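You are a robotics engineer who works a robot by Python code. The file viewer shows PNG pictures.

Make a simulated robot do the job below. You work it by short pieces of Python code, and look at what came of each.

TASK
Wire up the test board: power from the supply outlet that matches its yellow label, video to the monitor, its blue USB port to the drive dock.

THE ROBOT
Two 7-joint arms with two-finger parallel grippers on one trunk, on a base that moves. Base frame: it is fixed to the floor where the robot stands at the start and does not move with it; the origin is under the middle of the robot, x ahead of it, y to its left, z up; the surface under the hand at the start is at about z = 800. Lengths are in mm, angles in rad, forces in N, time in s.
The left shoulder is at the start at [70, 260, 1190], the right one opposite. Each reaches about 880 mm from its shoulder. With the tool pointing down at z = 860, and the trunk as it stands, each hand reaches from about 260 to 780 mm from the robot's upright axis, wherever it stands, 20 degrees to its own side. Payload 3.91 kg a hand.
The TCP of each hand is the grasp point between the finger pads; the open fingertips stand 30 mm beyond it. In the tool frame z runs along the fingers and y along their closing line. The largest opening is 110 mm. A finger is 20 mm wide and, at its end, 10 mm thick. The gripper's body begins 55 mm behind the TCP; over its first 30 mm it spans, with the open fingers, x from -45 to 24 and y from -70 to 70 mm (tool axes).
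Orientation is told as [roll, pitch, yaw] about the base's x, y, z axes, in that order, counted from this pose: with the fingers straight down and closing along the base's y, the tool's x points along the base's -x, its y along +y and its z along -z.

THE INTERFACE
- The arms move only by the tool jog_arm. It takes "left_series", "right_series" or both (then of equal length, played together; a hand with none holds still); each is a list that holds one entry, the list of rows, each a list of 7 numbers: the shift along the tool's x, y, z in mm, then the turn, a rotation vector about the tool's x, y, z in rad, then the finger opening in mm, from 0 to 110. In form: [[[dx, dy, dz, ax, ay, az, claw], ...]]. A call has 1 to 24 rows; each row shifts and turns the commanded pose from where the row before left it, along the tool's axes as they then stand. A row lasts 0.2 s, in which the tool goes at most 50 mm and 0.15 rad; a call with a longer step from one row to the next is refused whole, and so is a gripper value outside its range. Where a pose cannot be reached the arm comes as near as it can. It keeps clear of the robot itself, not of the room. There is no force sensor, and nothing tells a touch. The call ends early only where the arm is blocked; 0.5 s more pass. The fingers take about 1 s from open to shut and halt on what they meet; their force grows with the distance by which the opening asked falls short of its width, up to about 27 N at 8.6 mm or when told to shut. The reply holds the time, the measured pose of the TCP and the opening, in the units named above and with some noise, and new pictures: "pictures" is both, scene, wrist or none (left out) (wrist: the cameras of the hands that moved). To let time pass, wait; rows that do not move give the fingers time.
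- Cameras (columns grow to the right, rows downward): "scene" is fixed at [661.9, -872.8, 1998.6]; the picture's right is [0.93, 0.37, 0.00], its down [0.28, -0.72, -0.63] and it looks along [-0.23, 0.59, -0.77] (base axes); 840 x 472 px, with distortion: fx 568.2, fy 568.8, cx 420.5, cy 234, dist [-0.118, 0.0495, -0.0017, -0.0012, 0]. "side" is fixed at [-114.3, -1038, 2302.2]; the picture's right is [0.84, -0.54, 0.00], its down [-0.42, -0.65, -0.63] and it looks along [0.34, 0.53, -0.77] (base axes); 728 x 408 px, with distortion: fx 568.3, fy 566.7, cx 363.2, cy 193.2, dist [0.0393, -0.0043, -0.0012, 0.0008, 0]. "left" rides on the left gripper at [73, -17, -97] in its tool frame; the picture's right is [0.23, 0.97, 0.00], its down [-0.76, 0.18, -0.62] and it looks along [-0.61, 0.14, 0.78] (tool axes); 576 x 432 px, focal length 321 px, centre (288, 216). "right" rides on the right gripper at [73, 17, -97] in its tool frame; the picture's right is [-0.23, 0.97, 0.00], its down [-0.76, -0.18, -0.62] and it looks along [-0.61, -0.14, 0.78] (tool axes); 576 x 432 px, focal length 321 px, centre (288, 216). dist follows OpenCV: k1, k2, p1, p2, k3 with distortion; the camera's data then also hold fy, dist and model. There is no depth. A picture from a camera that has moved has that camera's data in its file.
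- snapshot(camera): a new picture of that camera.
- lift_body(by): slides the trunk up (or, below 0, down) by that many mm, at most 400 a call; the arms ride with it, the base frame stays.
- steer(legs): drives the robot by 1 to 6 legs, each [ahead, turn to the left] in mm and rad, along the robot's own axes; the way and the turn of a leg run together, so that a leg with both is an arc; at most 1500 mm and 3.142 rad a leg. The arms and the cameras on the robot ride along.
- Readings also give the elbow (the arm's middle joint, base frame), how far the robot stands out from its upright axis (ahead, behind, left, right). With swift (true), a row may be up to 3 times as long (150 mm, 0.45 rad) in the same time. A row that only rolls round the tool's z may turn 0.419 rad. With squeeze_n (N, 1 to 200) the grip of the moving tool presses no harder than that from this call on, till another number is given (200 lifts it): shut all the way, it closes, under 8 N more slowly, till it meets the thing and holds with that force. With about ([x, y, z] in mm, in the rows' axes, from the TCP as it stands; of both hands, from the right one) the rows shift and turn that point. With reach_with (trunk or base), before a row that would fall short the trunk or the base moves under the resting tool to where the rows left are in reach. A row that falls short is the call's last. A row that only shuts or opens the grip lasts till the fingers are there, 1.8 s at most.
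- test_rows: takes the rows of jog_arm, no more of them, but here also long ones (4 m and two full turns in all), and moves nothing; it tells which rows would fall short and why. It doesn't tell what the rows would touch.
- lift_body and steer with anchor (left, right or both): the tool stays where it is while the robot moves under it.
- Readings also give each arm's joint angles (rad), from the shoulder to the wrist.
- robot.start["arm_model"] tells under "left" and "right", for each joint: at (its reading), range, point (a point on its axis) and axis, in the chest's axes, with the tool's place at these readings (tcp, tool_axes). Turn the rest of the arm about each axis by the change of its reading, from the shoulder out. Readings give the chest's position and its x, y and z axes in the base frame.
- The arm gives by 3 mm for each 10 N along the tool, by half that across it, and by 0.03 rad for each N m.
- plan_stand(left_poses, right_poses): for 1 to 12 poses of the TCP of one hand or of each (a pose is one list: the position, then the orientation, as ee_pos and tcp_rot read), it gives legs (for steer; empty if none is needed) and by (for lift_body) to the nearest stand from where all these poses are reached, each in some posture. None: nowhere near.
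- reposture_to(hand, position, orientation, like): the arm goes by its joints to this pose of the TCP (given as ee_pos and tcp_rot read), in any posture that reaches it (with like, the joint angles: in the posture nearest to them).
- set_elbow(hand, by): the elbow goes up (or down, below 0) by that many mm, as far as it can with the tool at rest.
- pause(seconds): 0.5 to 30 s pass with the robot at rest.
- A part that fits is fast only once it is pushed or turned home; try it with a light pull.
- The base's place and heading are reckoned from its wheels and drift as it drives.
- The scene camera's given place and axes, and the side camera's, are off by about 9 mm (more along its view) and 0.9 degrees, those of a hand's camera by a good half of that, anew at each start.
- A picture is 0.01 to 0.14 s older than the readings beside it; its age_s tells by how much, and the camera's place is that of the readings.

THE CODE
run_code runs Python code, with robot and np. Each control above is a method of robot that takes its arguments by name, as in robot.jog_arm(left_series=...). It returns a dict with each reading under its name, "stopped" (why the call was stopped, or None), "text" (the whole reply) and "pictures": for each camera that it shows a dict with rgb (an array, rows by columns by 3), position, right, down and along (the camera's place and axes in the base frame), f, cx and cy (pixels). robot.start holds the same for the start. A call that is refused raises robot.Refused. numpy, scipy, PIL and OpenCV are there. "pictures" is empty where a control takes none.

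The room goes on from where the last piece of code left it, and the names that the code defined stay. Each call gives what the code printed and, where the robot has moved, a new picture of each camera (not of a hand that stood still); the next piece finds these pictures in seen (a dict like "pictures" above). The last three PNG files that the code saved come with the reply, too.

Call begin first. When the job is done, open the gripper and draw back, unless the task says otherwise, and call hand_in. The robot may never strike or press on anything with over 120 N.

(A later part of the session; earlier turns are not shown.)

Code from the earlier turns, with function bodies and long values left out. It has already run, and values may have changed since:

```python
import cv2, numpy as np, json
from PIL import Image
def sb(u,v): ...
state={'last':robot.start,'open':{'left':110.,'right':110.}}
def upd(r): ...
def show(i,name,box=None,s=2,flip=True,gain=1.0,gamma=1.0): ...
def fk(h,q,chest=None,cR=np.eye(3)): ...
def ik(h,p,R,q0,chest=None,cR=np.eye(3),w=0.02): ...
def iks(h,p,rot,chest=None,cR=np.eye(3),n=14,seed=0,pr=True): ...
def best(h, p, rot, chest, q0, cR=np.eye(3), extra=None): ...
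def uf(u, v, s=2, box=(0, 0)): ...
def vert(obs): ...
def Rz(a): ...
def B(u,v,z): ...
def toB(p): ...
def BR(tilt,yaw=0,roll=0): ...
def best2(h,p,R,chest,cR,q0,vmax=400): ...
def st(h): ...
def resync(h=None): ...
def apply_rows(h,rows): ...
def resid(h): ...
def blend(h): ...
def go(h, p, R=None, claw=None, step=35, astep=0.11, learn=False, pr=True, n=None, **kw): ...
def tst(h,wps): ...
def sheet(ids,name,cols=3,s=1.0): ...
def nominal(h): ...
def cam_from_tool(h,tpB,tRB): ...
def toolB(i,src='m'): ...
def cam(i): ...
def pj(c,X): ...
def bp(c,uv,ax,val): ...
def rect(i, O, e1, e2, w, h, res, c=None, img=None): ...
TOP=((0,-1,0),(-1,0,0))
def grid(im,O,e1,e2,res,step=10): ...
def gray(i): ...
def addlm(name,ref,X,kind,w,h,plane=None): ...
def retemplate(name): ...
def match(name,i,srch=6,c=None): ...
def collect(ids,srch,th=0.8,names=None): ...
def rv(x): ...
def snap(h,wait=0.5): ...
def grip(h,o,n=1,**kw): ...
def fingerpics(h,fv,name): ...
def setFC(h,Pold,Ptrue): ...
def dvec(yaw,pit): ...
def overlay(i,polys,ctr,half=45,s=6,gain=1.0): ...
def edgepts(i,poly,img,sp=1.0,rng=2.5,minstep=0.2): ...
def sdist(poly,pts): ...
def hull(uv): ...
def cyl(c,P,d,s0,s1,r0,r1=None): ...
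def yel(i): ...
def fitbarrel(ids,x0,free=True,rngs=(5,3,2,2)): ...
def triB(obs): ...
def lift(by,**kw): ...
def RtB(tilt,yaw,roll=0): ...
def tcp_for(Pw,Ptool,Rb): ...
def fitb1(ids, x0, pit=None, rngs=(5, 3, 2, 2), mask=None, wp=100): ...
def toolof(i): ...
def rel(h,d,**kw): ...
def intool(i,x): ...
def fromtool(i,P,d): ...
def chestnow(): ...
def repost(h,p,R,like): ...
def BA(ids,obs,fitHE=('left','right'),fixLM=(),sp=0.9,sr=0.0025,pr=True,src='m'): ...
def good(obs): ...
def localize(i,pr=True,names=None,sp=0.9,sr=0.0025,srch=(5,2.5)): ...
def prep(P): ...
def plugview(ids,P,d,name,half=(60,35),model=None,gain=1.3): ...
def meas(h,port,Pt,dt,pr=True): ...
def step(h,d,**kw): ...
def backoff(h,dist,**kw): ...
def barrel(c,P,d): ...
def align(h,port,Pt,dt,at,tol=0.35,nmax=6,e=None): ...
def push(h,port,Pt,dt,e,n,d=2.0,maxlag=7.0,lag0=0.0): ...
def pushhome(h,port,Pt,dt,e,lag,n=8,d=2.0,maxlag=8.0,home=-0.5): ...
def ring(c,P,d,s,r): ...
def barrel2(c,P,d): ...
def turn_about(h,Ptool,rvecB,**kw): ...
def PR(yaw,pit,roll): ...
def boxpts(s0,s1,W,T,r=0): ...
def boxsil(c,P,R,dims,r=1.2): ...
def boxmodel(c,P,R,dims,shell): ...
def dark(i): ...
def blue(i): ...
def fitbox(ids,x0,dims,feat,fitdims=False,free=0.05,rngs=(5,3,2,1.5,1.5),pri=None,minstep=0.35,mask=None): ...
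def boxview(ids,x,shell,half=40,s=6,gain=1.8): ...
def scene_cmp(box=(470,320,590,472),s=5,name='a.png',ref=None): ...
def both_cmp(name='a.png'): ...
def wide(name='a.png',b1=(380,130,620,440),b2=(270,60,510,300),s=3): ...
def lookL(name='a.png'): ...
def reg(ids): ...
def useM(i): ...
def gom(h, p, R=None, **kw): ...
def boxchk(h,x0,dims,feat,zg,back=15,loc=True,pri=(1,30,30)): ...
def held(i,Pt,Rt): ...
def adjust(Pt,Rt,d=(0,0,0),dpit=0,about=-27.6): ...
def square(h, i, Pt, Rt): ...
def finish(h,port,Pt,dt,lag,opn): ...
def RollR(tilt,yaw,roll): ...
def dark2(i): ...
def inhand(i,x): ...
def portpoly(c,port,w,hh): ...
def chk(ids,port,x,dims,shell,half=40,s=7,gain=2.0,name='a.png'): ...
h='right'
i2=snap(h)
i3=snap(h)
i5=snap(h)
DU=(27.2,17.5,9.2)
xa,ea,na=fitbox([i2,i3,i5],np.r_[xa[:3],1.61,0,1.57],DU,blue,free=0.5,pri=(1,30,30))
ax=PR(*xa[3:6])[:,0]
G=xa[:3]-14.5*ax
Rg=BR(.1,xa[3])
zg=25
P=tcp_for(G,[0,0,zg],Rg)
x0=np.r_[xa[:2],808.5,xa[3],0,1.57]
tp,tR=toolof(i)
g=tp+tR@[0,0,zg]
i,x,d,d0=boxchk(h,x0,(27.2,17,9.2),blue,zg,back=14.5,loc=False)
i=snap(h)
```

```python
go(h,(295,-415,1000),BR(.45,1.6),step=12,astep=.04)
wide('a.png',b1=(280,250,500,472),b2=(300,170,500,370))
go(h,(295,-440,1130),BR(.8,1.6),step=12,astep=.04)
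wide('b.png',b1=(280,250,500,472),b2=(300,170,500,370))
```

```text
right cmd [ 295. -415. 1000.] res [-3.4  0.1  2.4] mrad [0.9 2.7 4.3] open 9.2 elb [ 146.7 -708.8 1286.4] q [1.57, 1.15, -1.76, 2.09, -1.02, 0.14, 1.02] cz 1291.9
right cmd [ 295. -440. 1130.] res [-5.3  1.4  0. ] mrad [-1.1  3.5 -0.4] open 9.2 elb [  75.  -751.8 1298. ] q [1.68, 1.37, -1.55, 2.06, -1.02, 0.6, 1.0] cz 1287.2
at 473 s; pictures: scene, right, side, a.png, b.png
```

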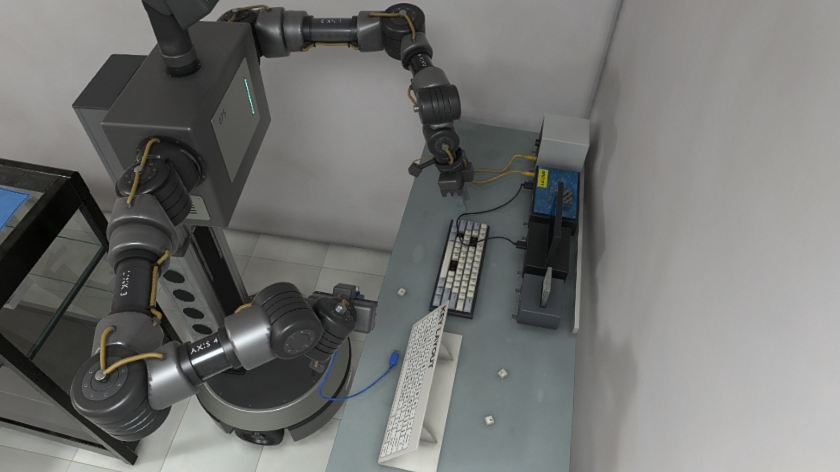

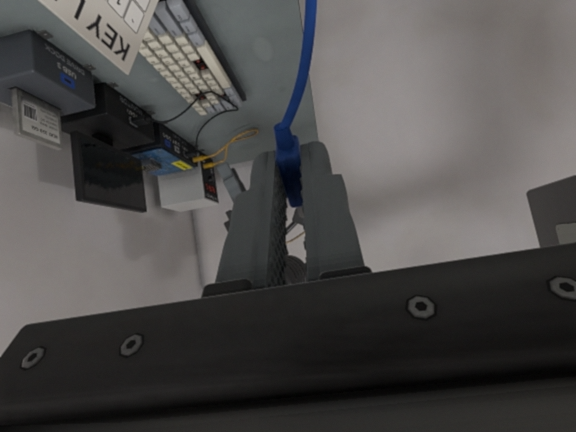

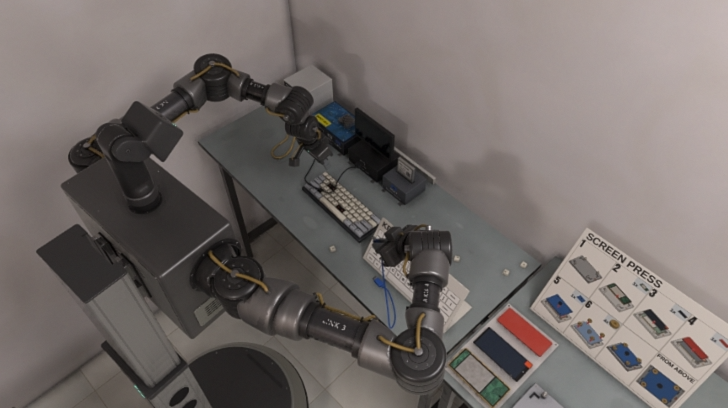

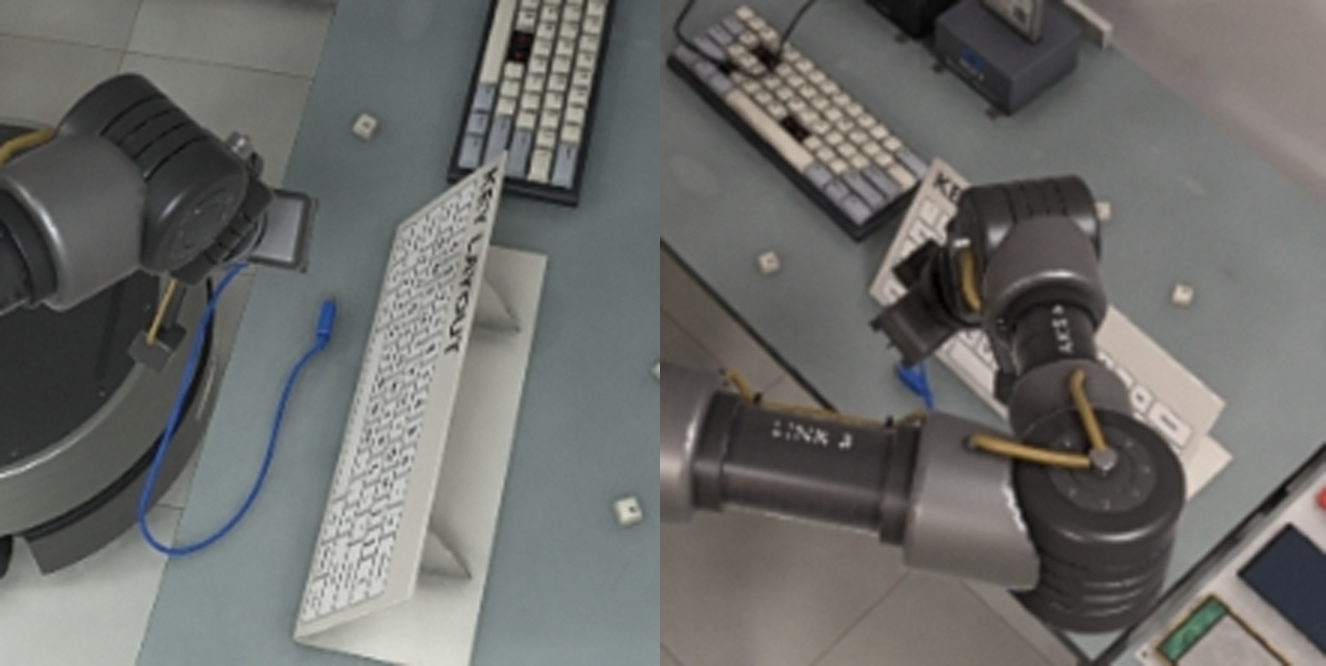

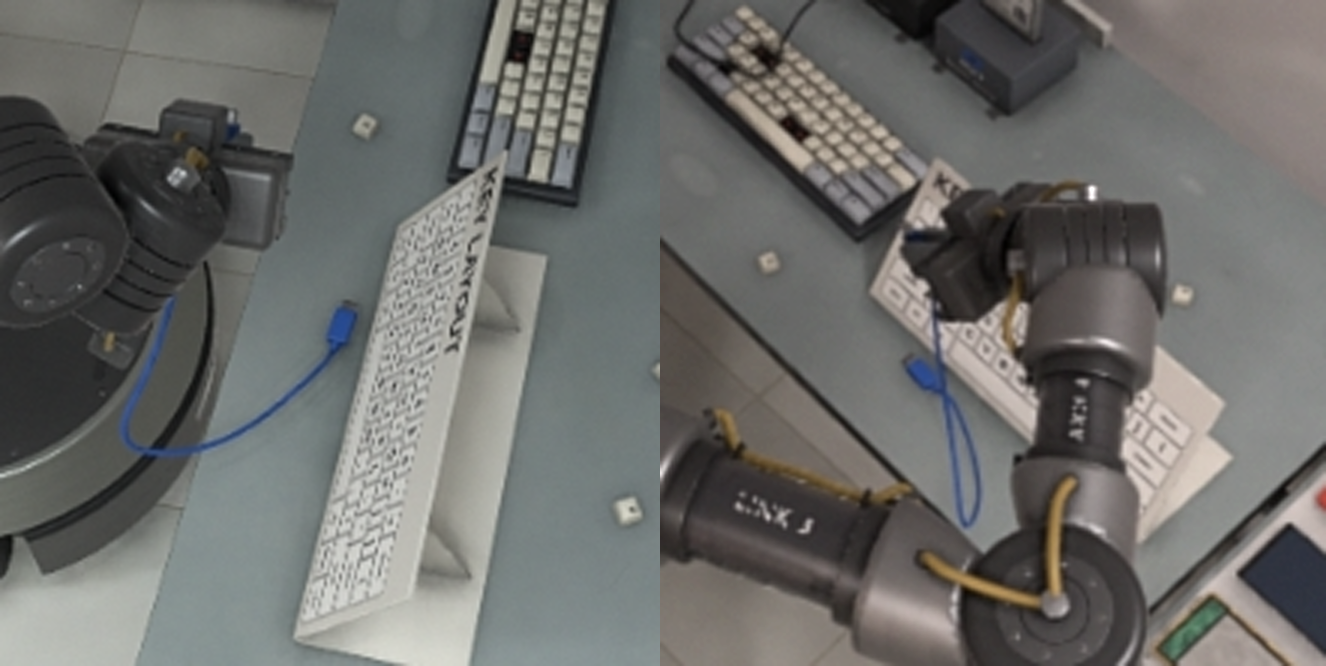

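```python
go(h,(290,-400,1280),BR(.95,1.57),step=10,astep=.04)
wide('a.png',b1=(260,220,500,472),b2=(300,130,500,370))
go(h,(290,-380,1400),BR(.95,1.57),step=10,astep=.04)
upd(robot.pause(seconds=2))
wide('b.png',b1=(260,220,500,472),b2=(300,130,500,370))
```

```text
right cmd [ 290. -400. 1280.] res [-4.   1.2  1.6] mrad [ 1.  -2.3  1.7] open 9.2 elb [  84.9 -746.2 1332.1] q [1.92, 1.32, -1.4, 2.07, -1.0, 0.8, 1.38] cz 1284.5
right cmd [ 290. -380. 1400.] res [-2.   1.3  0.9] mrad [ 0.  -1.7  1.6] open 9.2 elb [ 117.5 -713.1 1393.3] q [2.15, 1.14, -1.32, 1.88, -1.17, 0.93, 1.49] cz 1283.3
at 482 s; pictures: scene, right, side, a.png, b.png
```

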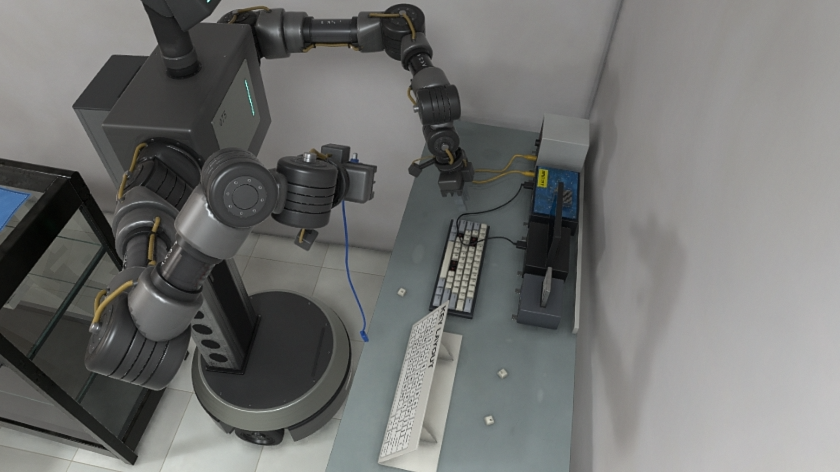

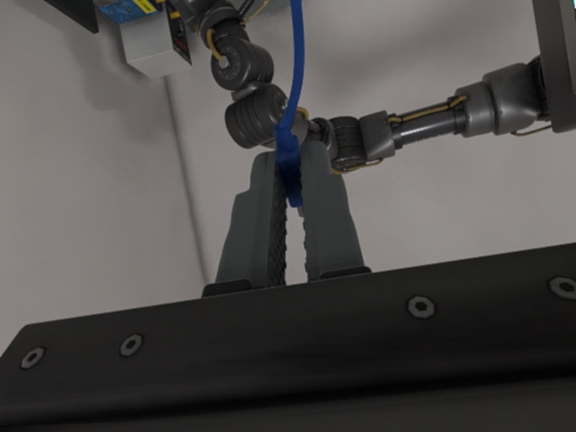

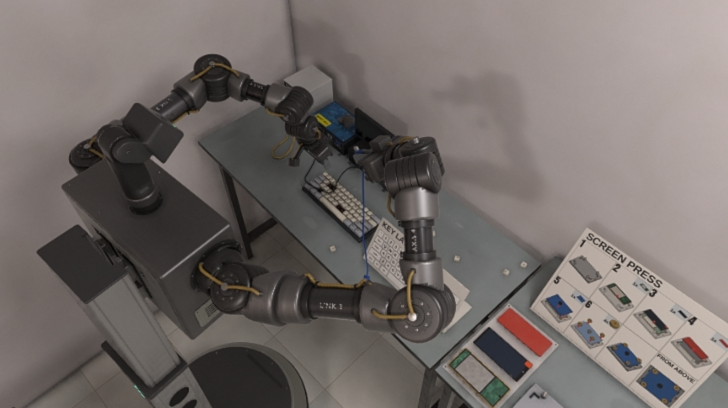

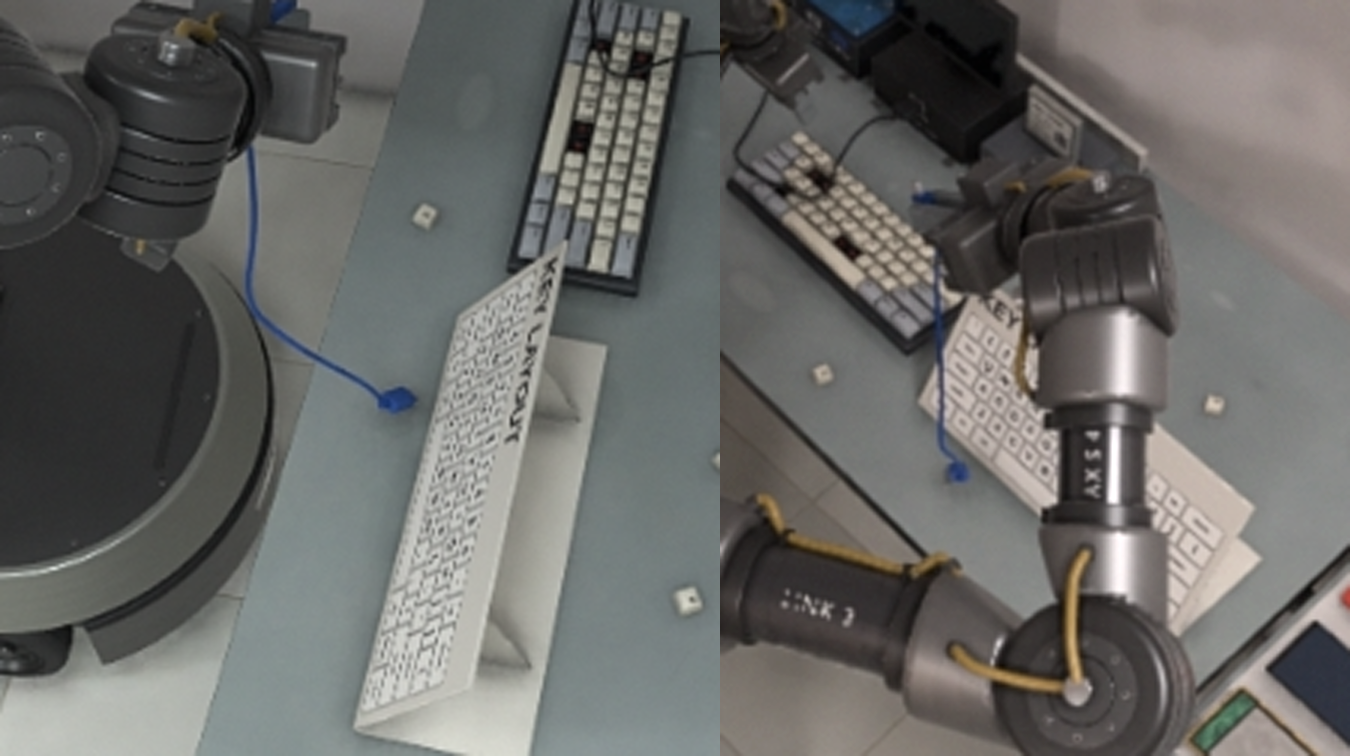

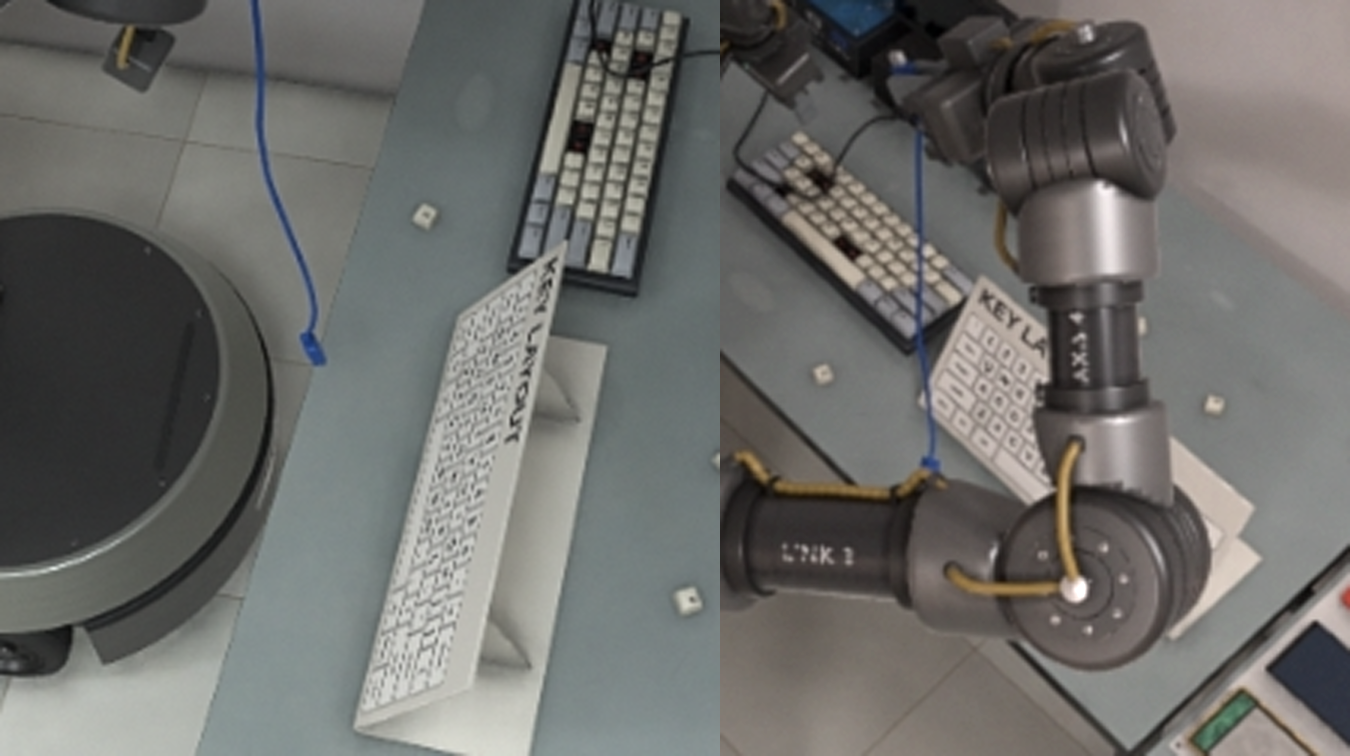

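```python
def fixray(name,uv):
    P=robot.start['pictures'][name];K=np.array([[P['f'],0,P['cx']],[0,P.get('fy',P['f']),P['cy']],[0,0,1]])
    x=cv2.undistortPoints(np.array([[uv]],float),K,np.array(P['dist'],float))[0,0]
    d=x[0]*np.array(P['right'])+x[1]*np.array(P['down'])+np.array(P['along']);return np.array(P['position'],float),d/np.linalg.norm(d)
def fixtri(a,b):
    A_=np.zeros((3,3));bb=np.zeros(3);rs=[]
    for n,uv in(('scene',a),('side',b)):
        o,d=fixray(n,uv);M=np.eye(3)-np.outer(d,d);A_+=M;bb+=M@o;rs.append((M,o))
    X=np.linalg.solve(A_,bb);return toB(X),[round(float(np.linalg.norm(M@(X-o))),1) for M,o in rs]
print('hanging',fixtri((364,335),(370,285)),'keycap',fixtri((401.5,292),(334,248)),'held',fixtri((355,157),(357,151)))
c0,cR0=chestnow();qR=np.array(state['last']['right_joint angles']);qL=np.array(state['last']['left_joint angles'])
for fwd,turn in((110,0),(110,0.2),(110,0.35)):
    c=c0+cR0[:,0]*fwd;cR=Rz(turn)@cR0;print('---',fwd,turn,toB(c))
    for p,R in[((540,170,1380),BR(.95,1.57)),((420,170,1150),BR(.95,1.57)),((400,-50,1050),BR(.6,1.4)),((560,-140,845),RollR(.1,0,.75)),((585,-153,868),BR(.3,0))]:
        print('R',p,best2('right',B(*p),R,c,cR,qR))
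    for p,R in[((540,140,830),BR(.25,0)),((590,134,868),BR(.3,0)),((590,-153,868),BR(.3,0)),((480,350,1000),BR(.4,-1.2))]:
        print('L',p,best2('left',B(*p),R,c,cR,qL))
```

```text
hanging (array([ 265.2, -415.6,  924.3]), [7.9, 7.9]) keycap (array([ 302.8, -218.7,  832.3]), [4.1, 4.1]) held (array([ 276.9, -360.3, 1400.9]), [1.1, 1.1])
--- 110 0 [ -61.6 -136.9 1283.4]
R (540, 170, 1380) (array([ 2.1, -0.3, -2.1,  0.6, -0.1,  0.9,  2.2]), np.float64(0.005405266237170152), np.float64(0.0938761593427706), 2, array([ 331.7, -211.6, 1448. ]))
R (420, 170, 1150) (array([ 1.6, -0.1, -1.6,  1.4, -0.6, -0. ,  1.7]), np.float64(0.001375530150640499), np.float64(0.31664714941144484), 2, array([ 401.7, -281. , 1307.8]))
R (400, -50, 1050) (array([ 1.6,  0.3, -1.6,  2. , -1. , -0.2,  1.9]), np.float64(7.890027901587945e-06), np.float64(0.49604744726787786), 5, array([ 415.3, -428.7, 1281.3]))
R (560, -140, 845) (array([ 1.1,  0.4, -1.5,  1.2, -0.7,  0.1,  2.4]), np.float64(9.302085334219869e-05), np.float64(0.6489578717126259), 7, array([ 370.1, -471.9, 1120.3]))
R (585, -153, 868) (array([ 1.4,  0.1, -1.8,  1.1, -1.1, -0.3,  2.6]), np.float64(0.0019410978672501683), np.float64(0.3385235319612403), 5, array([ 405.9, -351.6, 1196.9]))
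L (540, 140, 830) (array([ 1.3,  0.4, -1.8,  1.2, -1. , -0.3,  2.2]), np.float64(0.00012423580388489877), np.float64(0.4652747011138021), 5, array([ 308.8,  281.1, 1176.7]))
L (590, 134, 868) (array([ 1.4,  0.3, -1.8,  1. , -1. , -0.2,  2.2]), np.float64(0.00040918883101356054), np.float64(0.47722128826281673), 5, array([ 326.8,  254.1, 1202.3]))
L (590, -153, 868) (array([ 1. , -0.3, -0.7,  0.5, -0.6, -1.2,  1.2]), np.float64(0.007713932948055521), np.float64(0.056470965289954655), 2, array([ 297.1,   19.8, 1110.8]))
L (480, 350, 1000) (array([ 1.9,  0.8, -2.5,  1.4, -0.6,  0.6,  1. ]), np.float64(0.015928591743190022), np.float64(0.07318964198062883), 3, array([ 212.9,  418.8, 1355.7]))
--- 110 0.2 [ -61.6 -136.9 1283.4]
R (540, 170, 1380) (array([ 2.1,  0. , -1.7,  1. , -0.7,  0.6,  1.8]), np.float64(1.7716717601497475e-05), np.float64(0.4489595180614993), 2, array([ 399.6, -245.9, 1462.4]))
R (420, 170, 1150) (array([ 1.7,  0.2, -1.7,  1.7, -0.6, -0.1,  1.8]), np.float64(0.00024384686375399482), np.float64(0.573806329509031), 2, array([ 453.5, -277.9, 1324.7]))
R (400, -50, 1050) (array([ 1.6,  0.5, -1.6,  2.2, -1. , -0.3,  2. ]), np.float64(0.0013582579233988095), np.float64(0.3135004402044528), 4, array([ 461.4, -416.3, 1280.7]))
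R (560, -140, 845) (array([ 1. ,  0.7, -1.4,  1.4, -0.6,  0. ,  2.4]), np.float64(2.7895243806455266e-05), np.float64(0.5880535478820823), 7, array([ 399.3, -497.3, 1117.6]))
R (585, -153, 868) (array([ 1.3,  0.4, -1.7,  1.4, -1.2, -0.5,  2.8]), np.float64(0.005278116824279281), np.float64(0.20324152363247938), 7, array([ 453.2, -372.7, 1189. ]))
L (540, 140, 830) (array([ 1.3,  0. , -1.7,  0.8, -1. , -0.2,  2. ]), np.float64(0.00019074959013010303), np.float64(0.437140003162213), 2, array([ 271.5,  228.2, 1165.4]))
L (590, 134, 868) (array([ 1.4, -0.1, -1.9,  0.5, -1. ,  0. ,  2. ]), np.float64(0.0054895529014866275), np.float64(0.27653957650331884), 2, array([ 290.4,  172.2, 1194. ]))
L (590, -153, 868) (array([ 0.9, -0.4, -0.9,  0.7, -0.7, -1. ,  1.3]), np.float64(23.52270440543457), np.float64(1.5019374632885274e-11), 2, array([ 247.7,   58.8, 1099.8]))
L (480, 350, 1000) (array([ 1.7,  0.5, -2.1,  1. , -1. ,  0.7,  0.7]), np.float64(0.0001609910095819714), np.float64(0.4807015111938693), 3, array([ 202.6,  388.7, 1307.7]))
--- 110 0.35 [ -61.6 -136.9 1283.4]
R (540, 170, 1380) (array([ 2. ,  0.3, -1.6,  1.2, -0.8,  0.4,  1.7]), np.float64(3.547461495924528e-05), np.float64(0.6426430187729276), 5, array([ 447.7, -259.2, 1453.9]))
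R (420, 170, 1150) (array([ 1.6,  0.4, -1.5,  1.8, -0.7, -0.3,  1.8]), np.float64(2.202178183041671e-05), np.float64(0.6832076579682418), 4, array([ 491.1, -270.7, 1297. ]))
R (400, -50, 1050) (array([ 1.7,  0.7, -1.8,  2.4, -0.9, -0.4,  2.2]), np.float64(0.003673101186649187), np.float64(0.16323052587505105), 4, array([ 491.1, -399.4, 1312.7]))
R (560, -140, 845) (array([ 0.9,  0.9, -1.4,  1.6, -0.5, -0. ,  2.5]), np.float64(6.887425373099279e-05), np.float64(0.5243644836880925), 7, array([ 423.7, -505.5, 1134.1]))
R (585, -153, 868) (array([ 1.3,  0.6, -1.7,  1.6, -1.2, -0.5,  2.9]), np.float64(0.007930019123271018), np.float64(0.08000543546480987), 7, array([ 484.3, -377.2, 1193. ]))
L (540, 140, 830) (array([ 1.3, -0.3, -2.3,  0.4, -0.8,  0.3,  2.2]), np.float64(0.02878499348432265), np.float64(0.055183457965754024), 2, array([ 246.3,  142.1, 1172.1]))
L (590, 134, 868) (array([ 1.1, -0.4, -0.2,  0.2, -0.1, -1. ,  0. ]), np.float64(0.19898104449442722), np.float64(1.5468020198028398e-08), 2, array([ 238.8,  133.2, 1149.5]))
L (590, -153, 868) (array([ 0.9, -0.4, -1.2,  0.8, -0.7, -0.8,  1.5]), np.float64(43.855095360353175), np.float64(9.29123444848301e-12), 2, array([ 210.8,   96.8, 1093.4]))
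L (480, 350, 1000) (array([ 1.6,  0.1, -2.2,  0.5, -1. ,  0.9,  0.5]), np.float64(0.004108040698418202), np.float64(0.3577685468017746), 3, array([ 213.8,  314.4, 1280.1]))
at 482 s; pictures: none, as the robot has not moved
```

```python
tst('left',[((370,265,1020),BR(.45,-1.0))])
go('left',(370,265,1020),BR(.45,-1.0),claw=60)
tst('right',[((290,-130,1400),BR(.95,1.5))])
go('right',(290,-130,1400),BR(.95,1.5),step=15)
r=upd(robot.steer(legs=[[108,0],[0,0.08]]));print(r['stopped']);resync();st('left');st('right')
iL=snap('left');localize(iL,srch=(12,5,2.5),sp=8,sr=.02)
show(iL,'a.png',s=2)
```

```text
test: every row is in reach
left cmd [ 370.  265. 1020.] res [-3.5 -0.2  0.4] mrad [-3.2 -4.2 -4.1] open 59.7 elb [  80.4  429.7 1306.4] q [1.67, 0.95, -1.85, 1.59, -0.95, 0.25, 1.15] cz 1292.2
test: every row is in reach
right cmd [ 290. -130. 1400.] res [-3.4 -1.8  0.7] mrad [ 4.2  3.2 -0.1] open 9.2 elb [ 234.1 -560.5 1447.9] q [2.06, 0.62, -1.27, 1.96, -0.91, 0.41, 2.03] cz 1283.1
None
left B [ 440.   319.7 1021.1] rpy [0.002, -0.454, -0.923] open 59.7 elbowB [ 139.1  462.4 1303.6] q [1.68, 0.95, -1.85, 1.59, -0.97, 0.26, 1.16] chestz 1284.8 t 492.2
right B [ 392.1  -80.6 1401. ] rpy [0.0, -0.951, 1.583] open 9.2 elbowB [ 374.6 -513.7 1446.2] q [2.07, 0.62, -1.27, 1.96, -0.91, 0.41, 2.02] chestz 1284.8 t 492.2
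 loc 203 left ['p12', 'pu2', 'pu3', 't12', 't12a'] maxerr 0.03 d [ 0.9  1.8 -0.2] [-1.8 -1.1 -0. ]
at 493 s; pictures: scene, right, left, side, a.png
```

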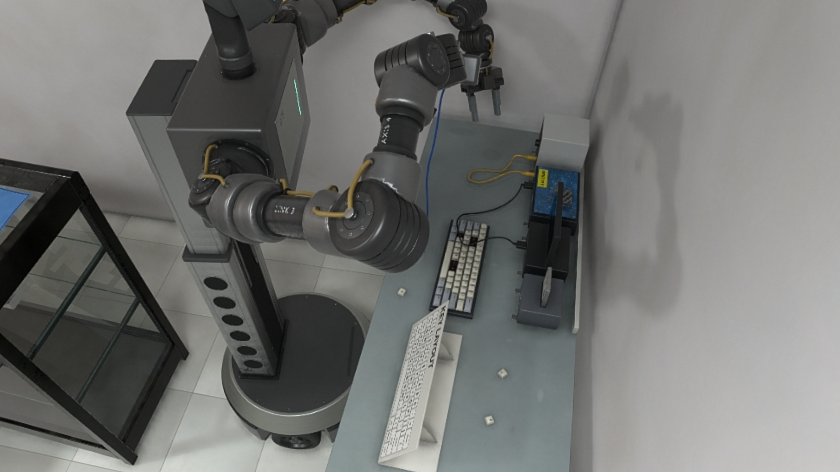

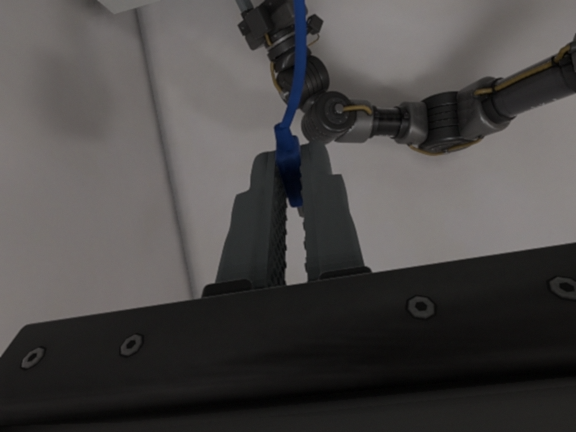

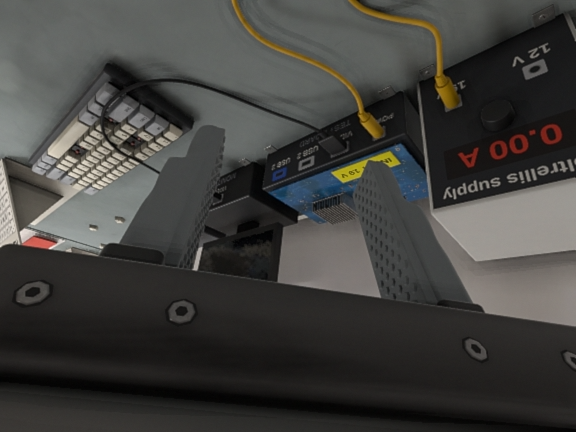

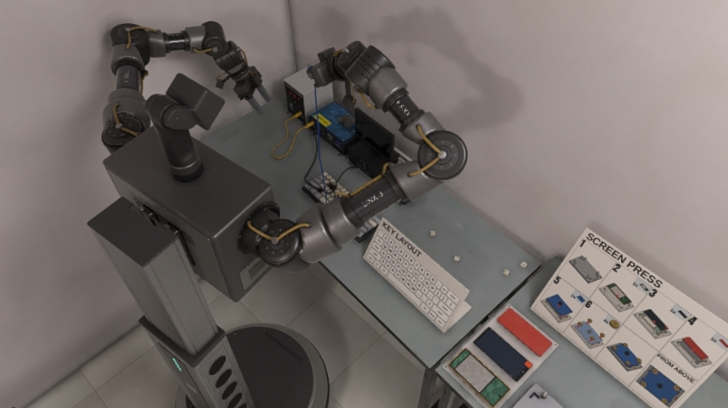

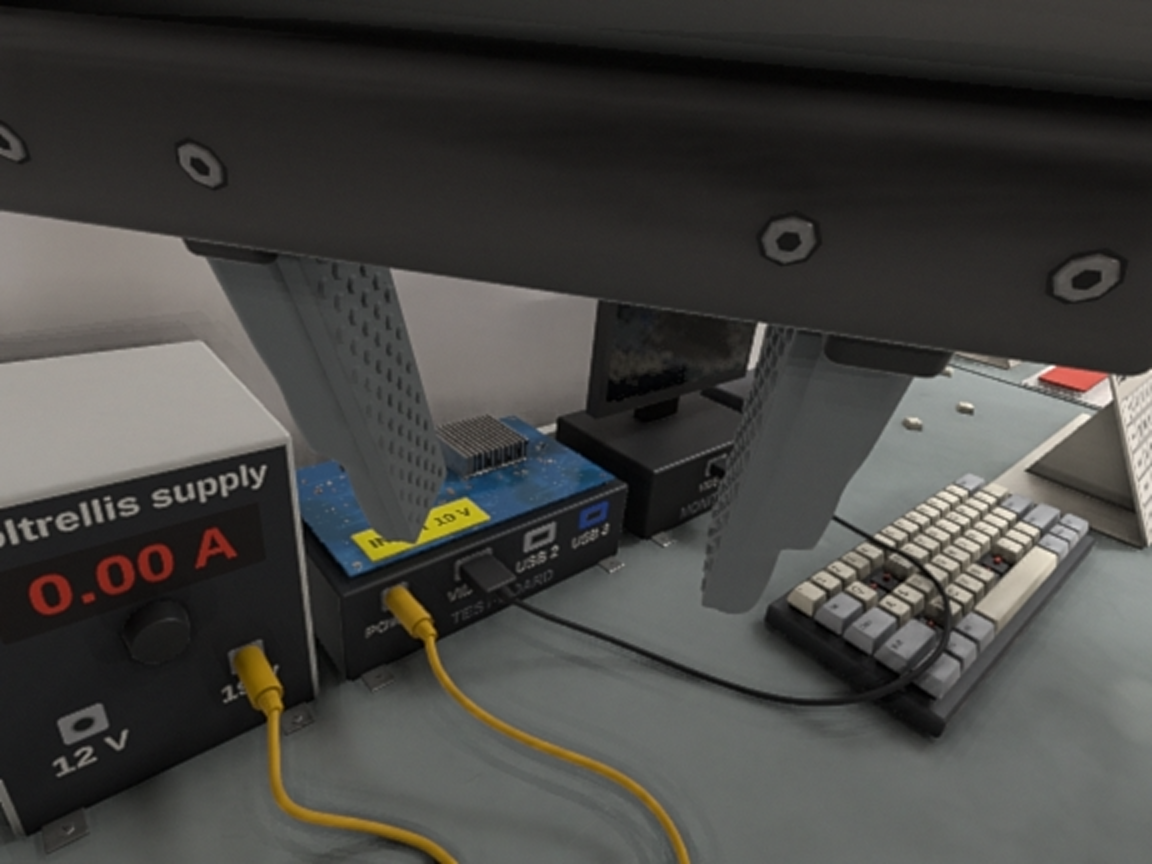

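```python
reg([iL])
r=upd(robot.set_elbow(hand='left',by=40));print(r['stopped']);st('left')
go('left',(470,310,990),BR(.45,-1.0),claw=100)
iL=snap('left');localize(iL,srch=(6,2.5))
O=[500,130,815];im=rect(iL,O,*TOP,320,260,0.35);Image.fromarray(grid(np.clip(im*1.3,0,255).astype(np.uint8),O,*TOP,0.35,20)).save('a.png')
tst('right',[((470,60,1400),BR(.95,1.57)),((555,150,1380),BR(.95,1.57))])
```

```text
WOFF yaw 0.0057 shift at hand [-3.3  3.6 -0. ] [5.7]
None
left B [ 441.1  318.4 1020.6] rpy [0.001, -0.455, -0.924] open 59.7 elbowB [ 141.5  460.  1340.1] q [1.86, 0.9, -2.17, 1.62, -0.76, 0.32, 1.25] chestz 1285.3 t 497.7
left cmd [470. 310. 990.] res [-0.6 -1.4 -1.9] mrad [-4.7 -2.   3.6] open 100.0 elb [ 180.5  431.7 1322.7] q [1.76, 0.8, -2.16, 1.46, -0.71, 0.39, 1.16] cz 1285.3
 loc 204 left ['pu2', 'pu3', 'lL', 'lR'] maxerr 0.22 d [ 0.9 -1.4  1.2] [-1.4 -2.7 -0.7]
test: every row is in reach
at 499 s; pictures: scene, left, side, a.png
```

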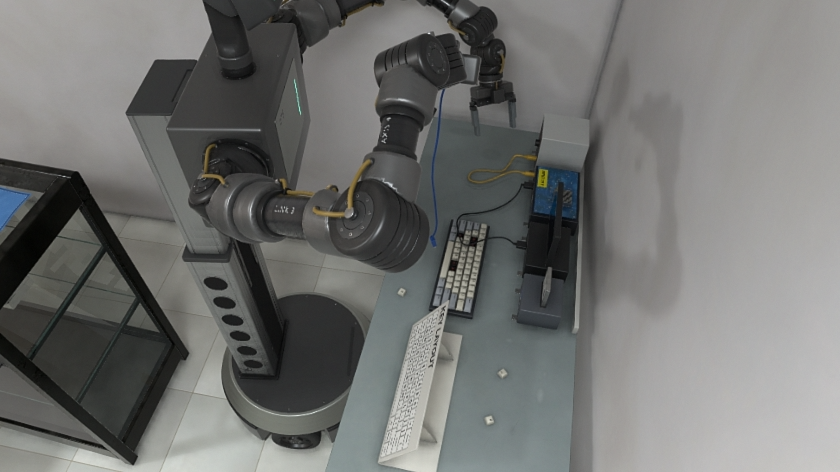

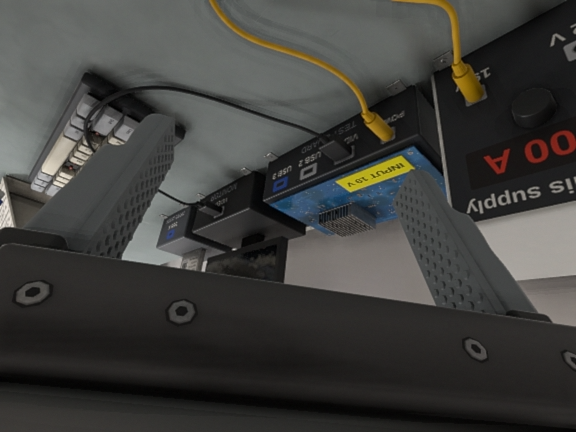

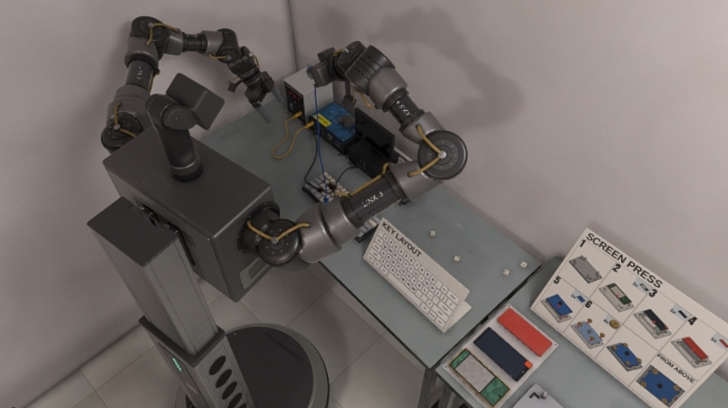

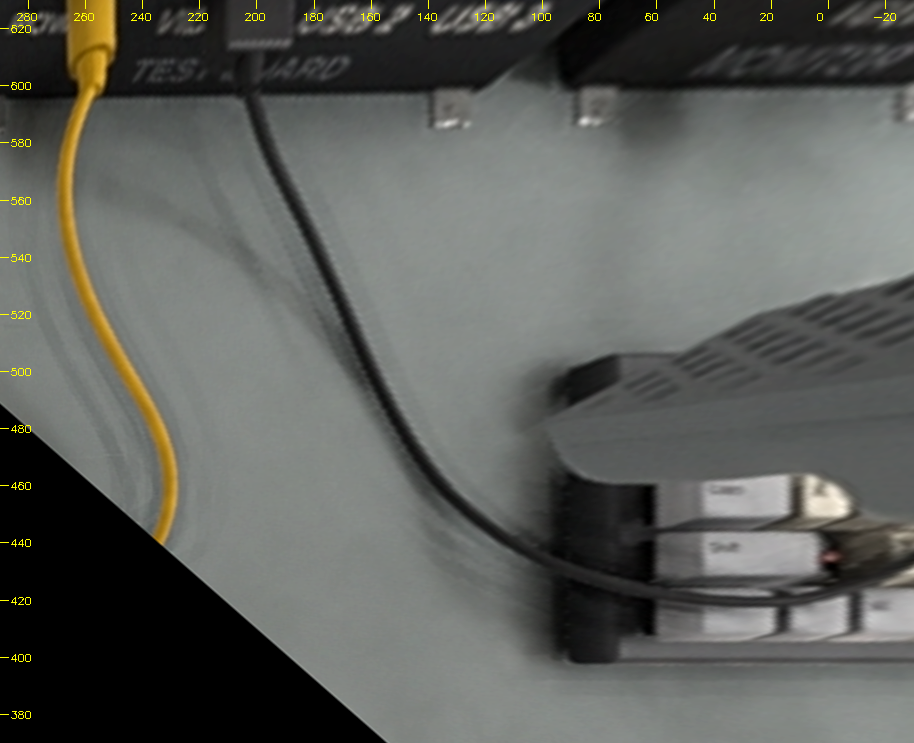

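```python
h='right'
go(h,(470,60,1400),BR(.95,1.57),step=12);go(h,(545,140,1380),BR(.95,1.57),step=10)
upd(robot.pause(seconds=4))
iL=snap('left');localize(iL,srch=(6,2.5));show(iL,'a.png',box=(100,140,500,432),s=3,gain=1.2)
wide('b.png',b1=(430,100,620,300),b2=(270,40,430,220),s=4)
```

```text
right cmd [ 470.   60. 1400.] res [-1.   0.8  0.4] mrad [-3.   1.2 -0.4] open 9.2 elb [ 397.4 -366.6 1460.1] q [2.04, 0.23, -1.4, 1.42, -0.89, 0.4, 1.8] cz 1284.6
right cmd [ 545.  140. 1380.] res [-0.3  0.8 -0.8] mrad [-3.   0.6 -1.2] open 9.2 elb [ 372.9 -248.2 1449.8] q [2.03, -0.1, -1.59, 0.77, -0.82, 0.66, 1.56] cz 1284.6
 loc 205 left ['pu2', 'pu3', 'lL', 'lR'] maxerr 0.23 d [ 0.9 -1.5  1.2] [-1.4 -2.6 -0.7]
at 511 s; pictures: scene, right, side, a.png, b.png
```

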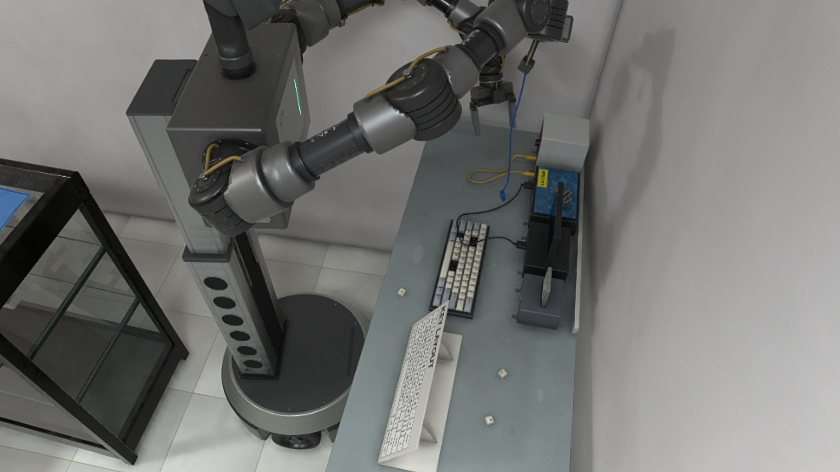

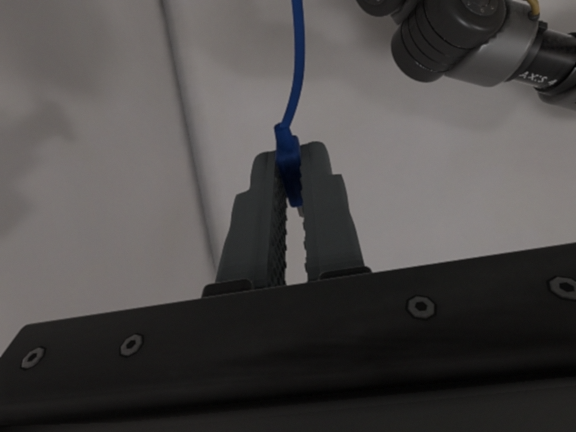

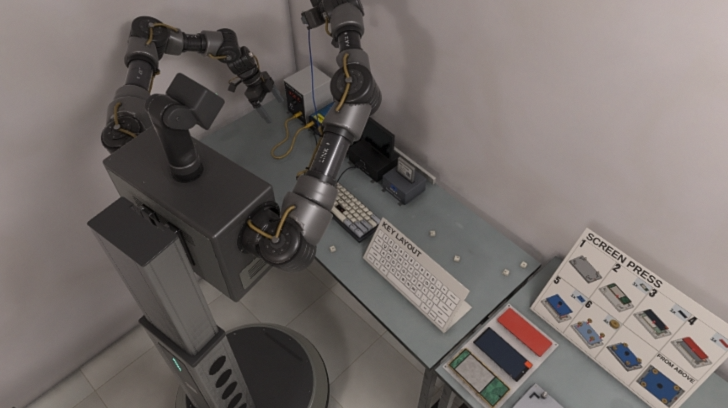

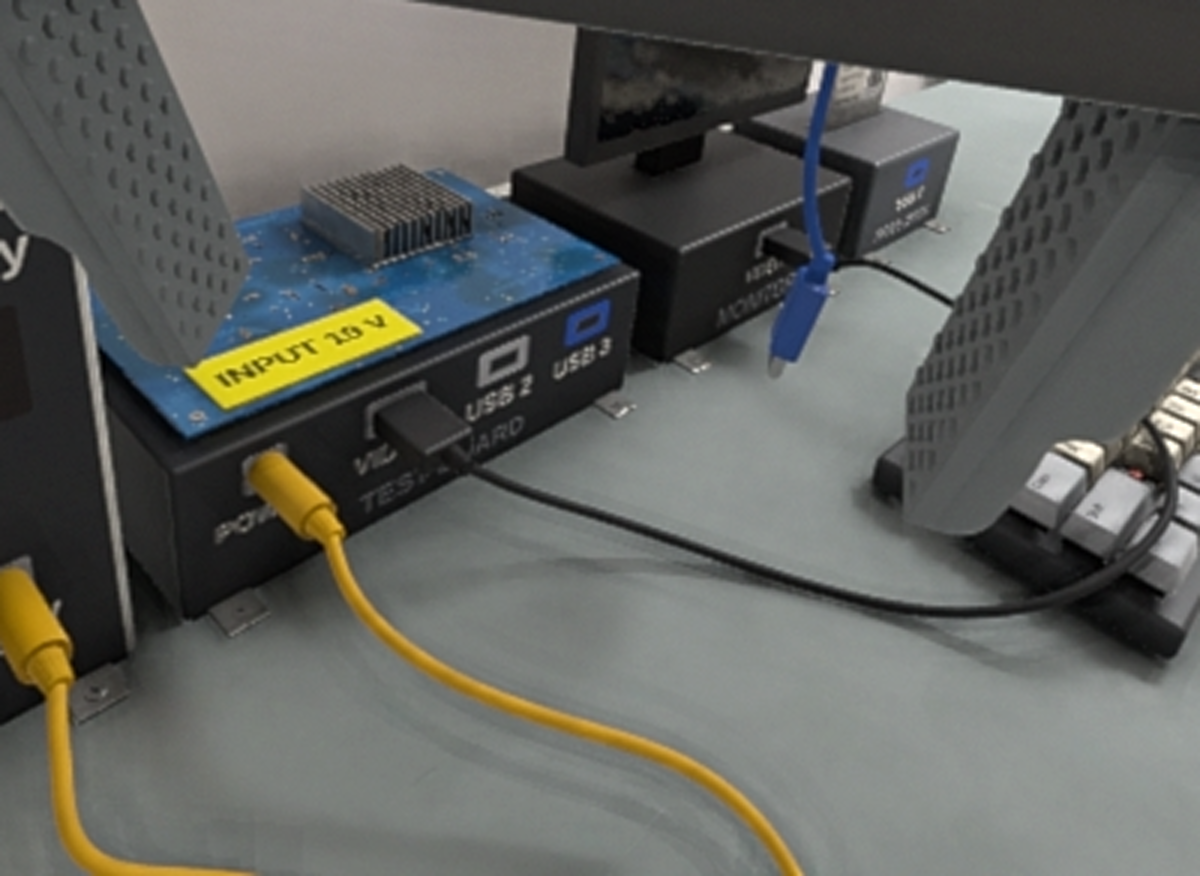

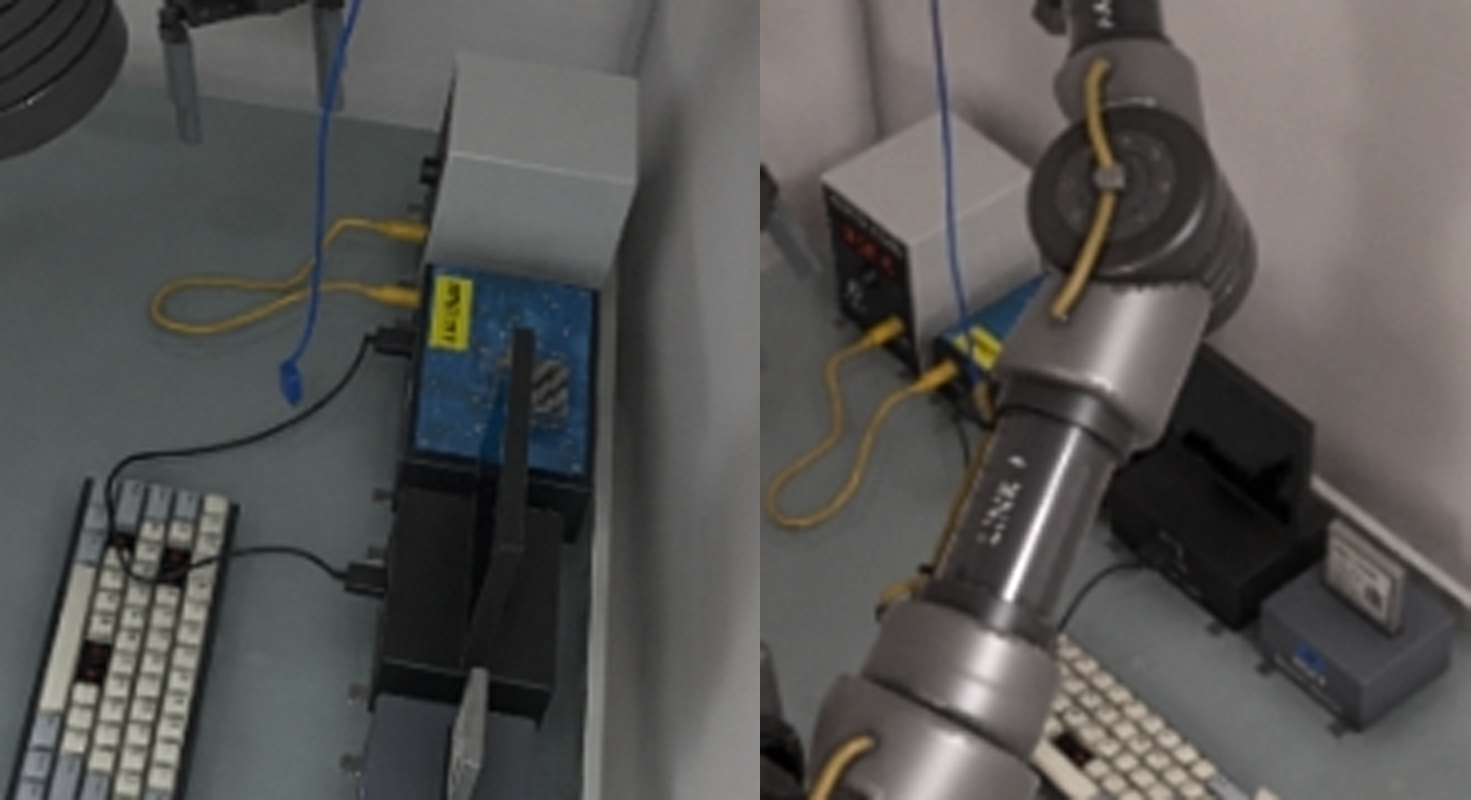

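```python
go(h,(550,135,1325),BR(.95,1.57),step=8)
upd(robot.pause(seconds=2))
iL=lookL('a.png')
go(h,(550,135,1298),BR(.95,1.57),step=5)
iL=lookL('b.png')
```

```text
right cmd [ 550.  135. 1325.] res [-0.5  2.3 -0. ] mrad [-3.   1.2 -0.4] open 9.2 elb [ 398.3 -268.4 1423. ] q [1.94, -0.03, -1.6, 0.93, -0.75, 0.55, 1.58] cz 1283.8
right cmd [ 550.  135. 1298.] res [-0.5  0.7  1.8] mrad [-3.   1.2 -0.4] open 9.2 elb [ 404.2 -275.6 1400.3] q [1.9, -0.0, -1.59, 0.98, -0.73, 0.49, 1.57] cz 1283.8
at 517 s; pictures: scene, right, side, a.png, b.png
```

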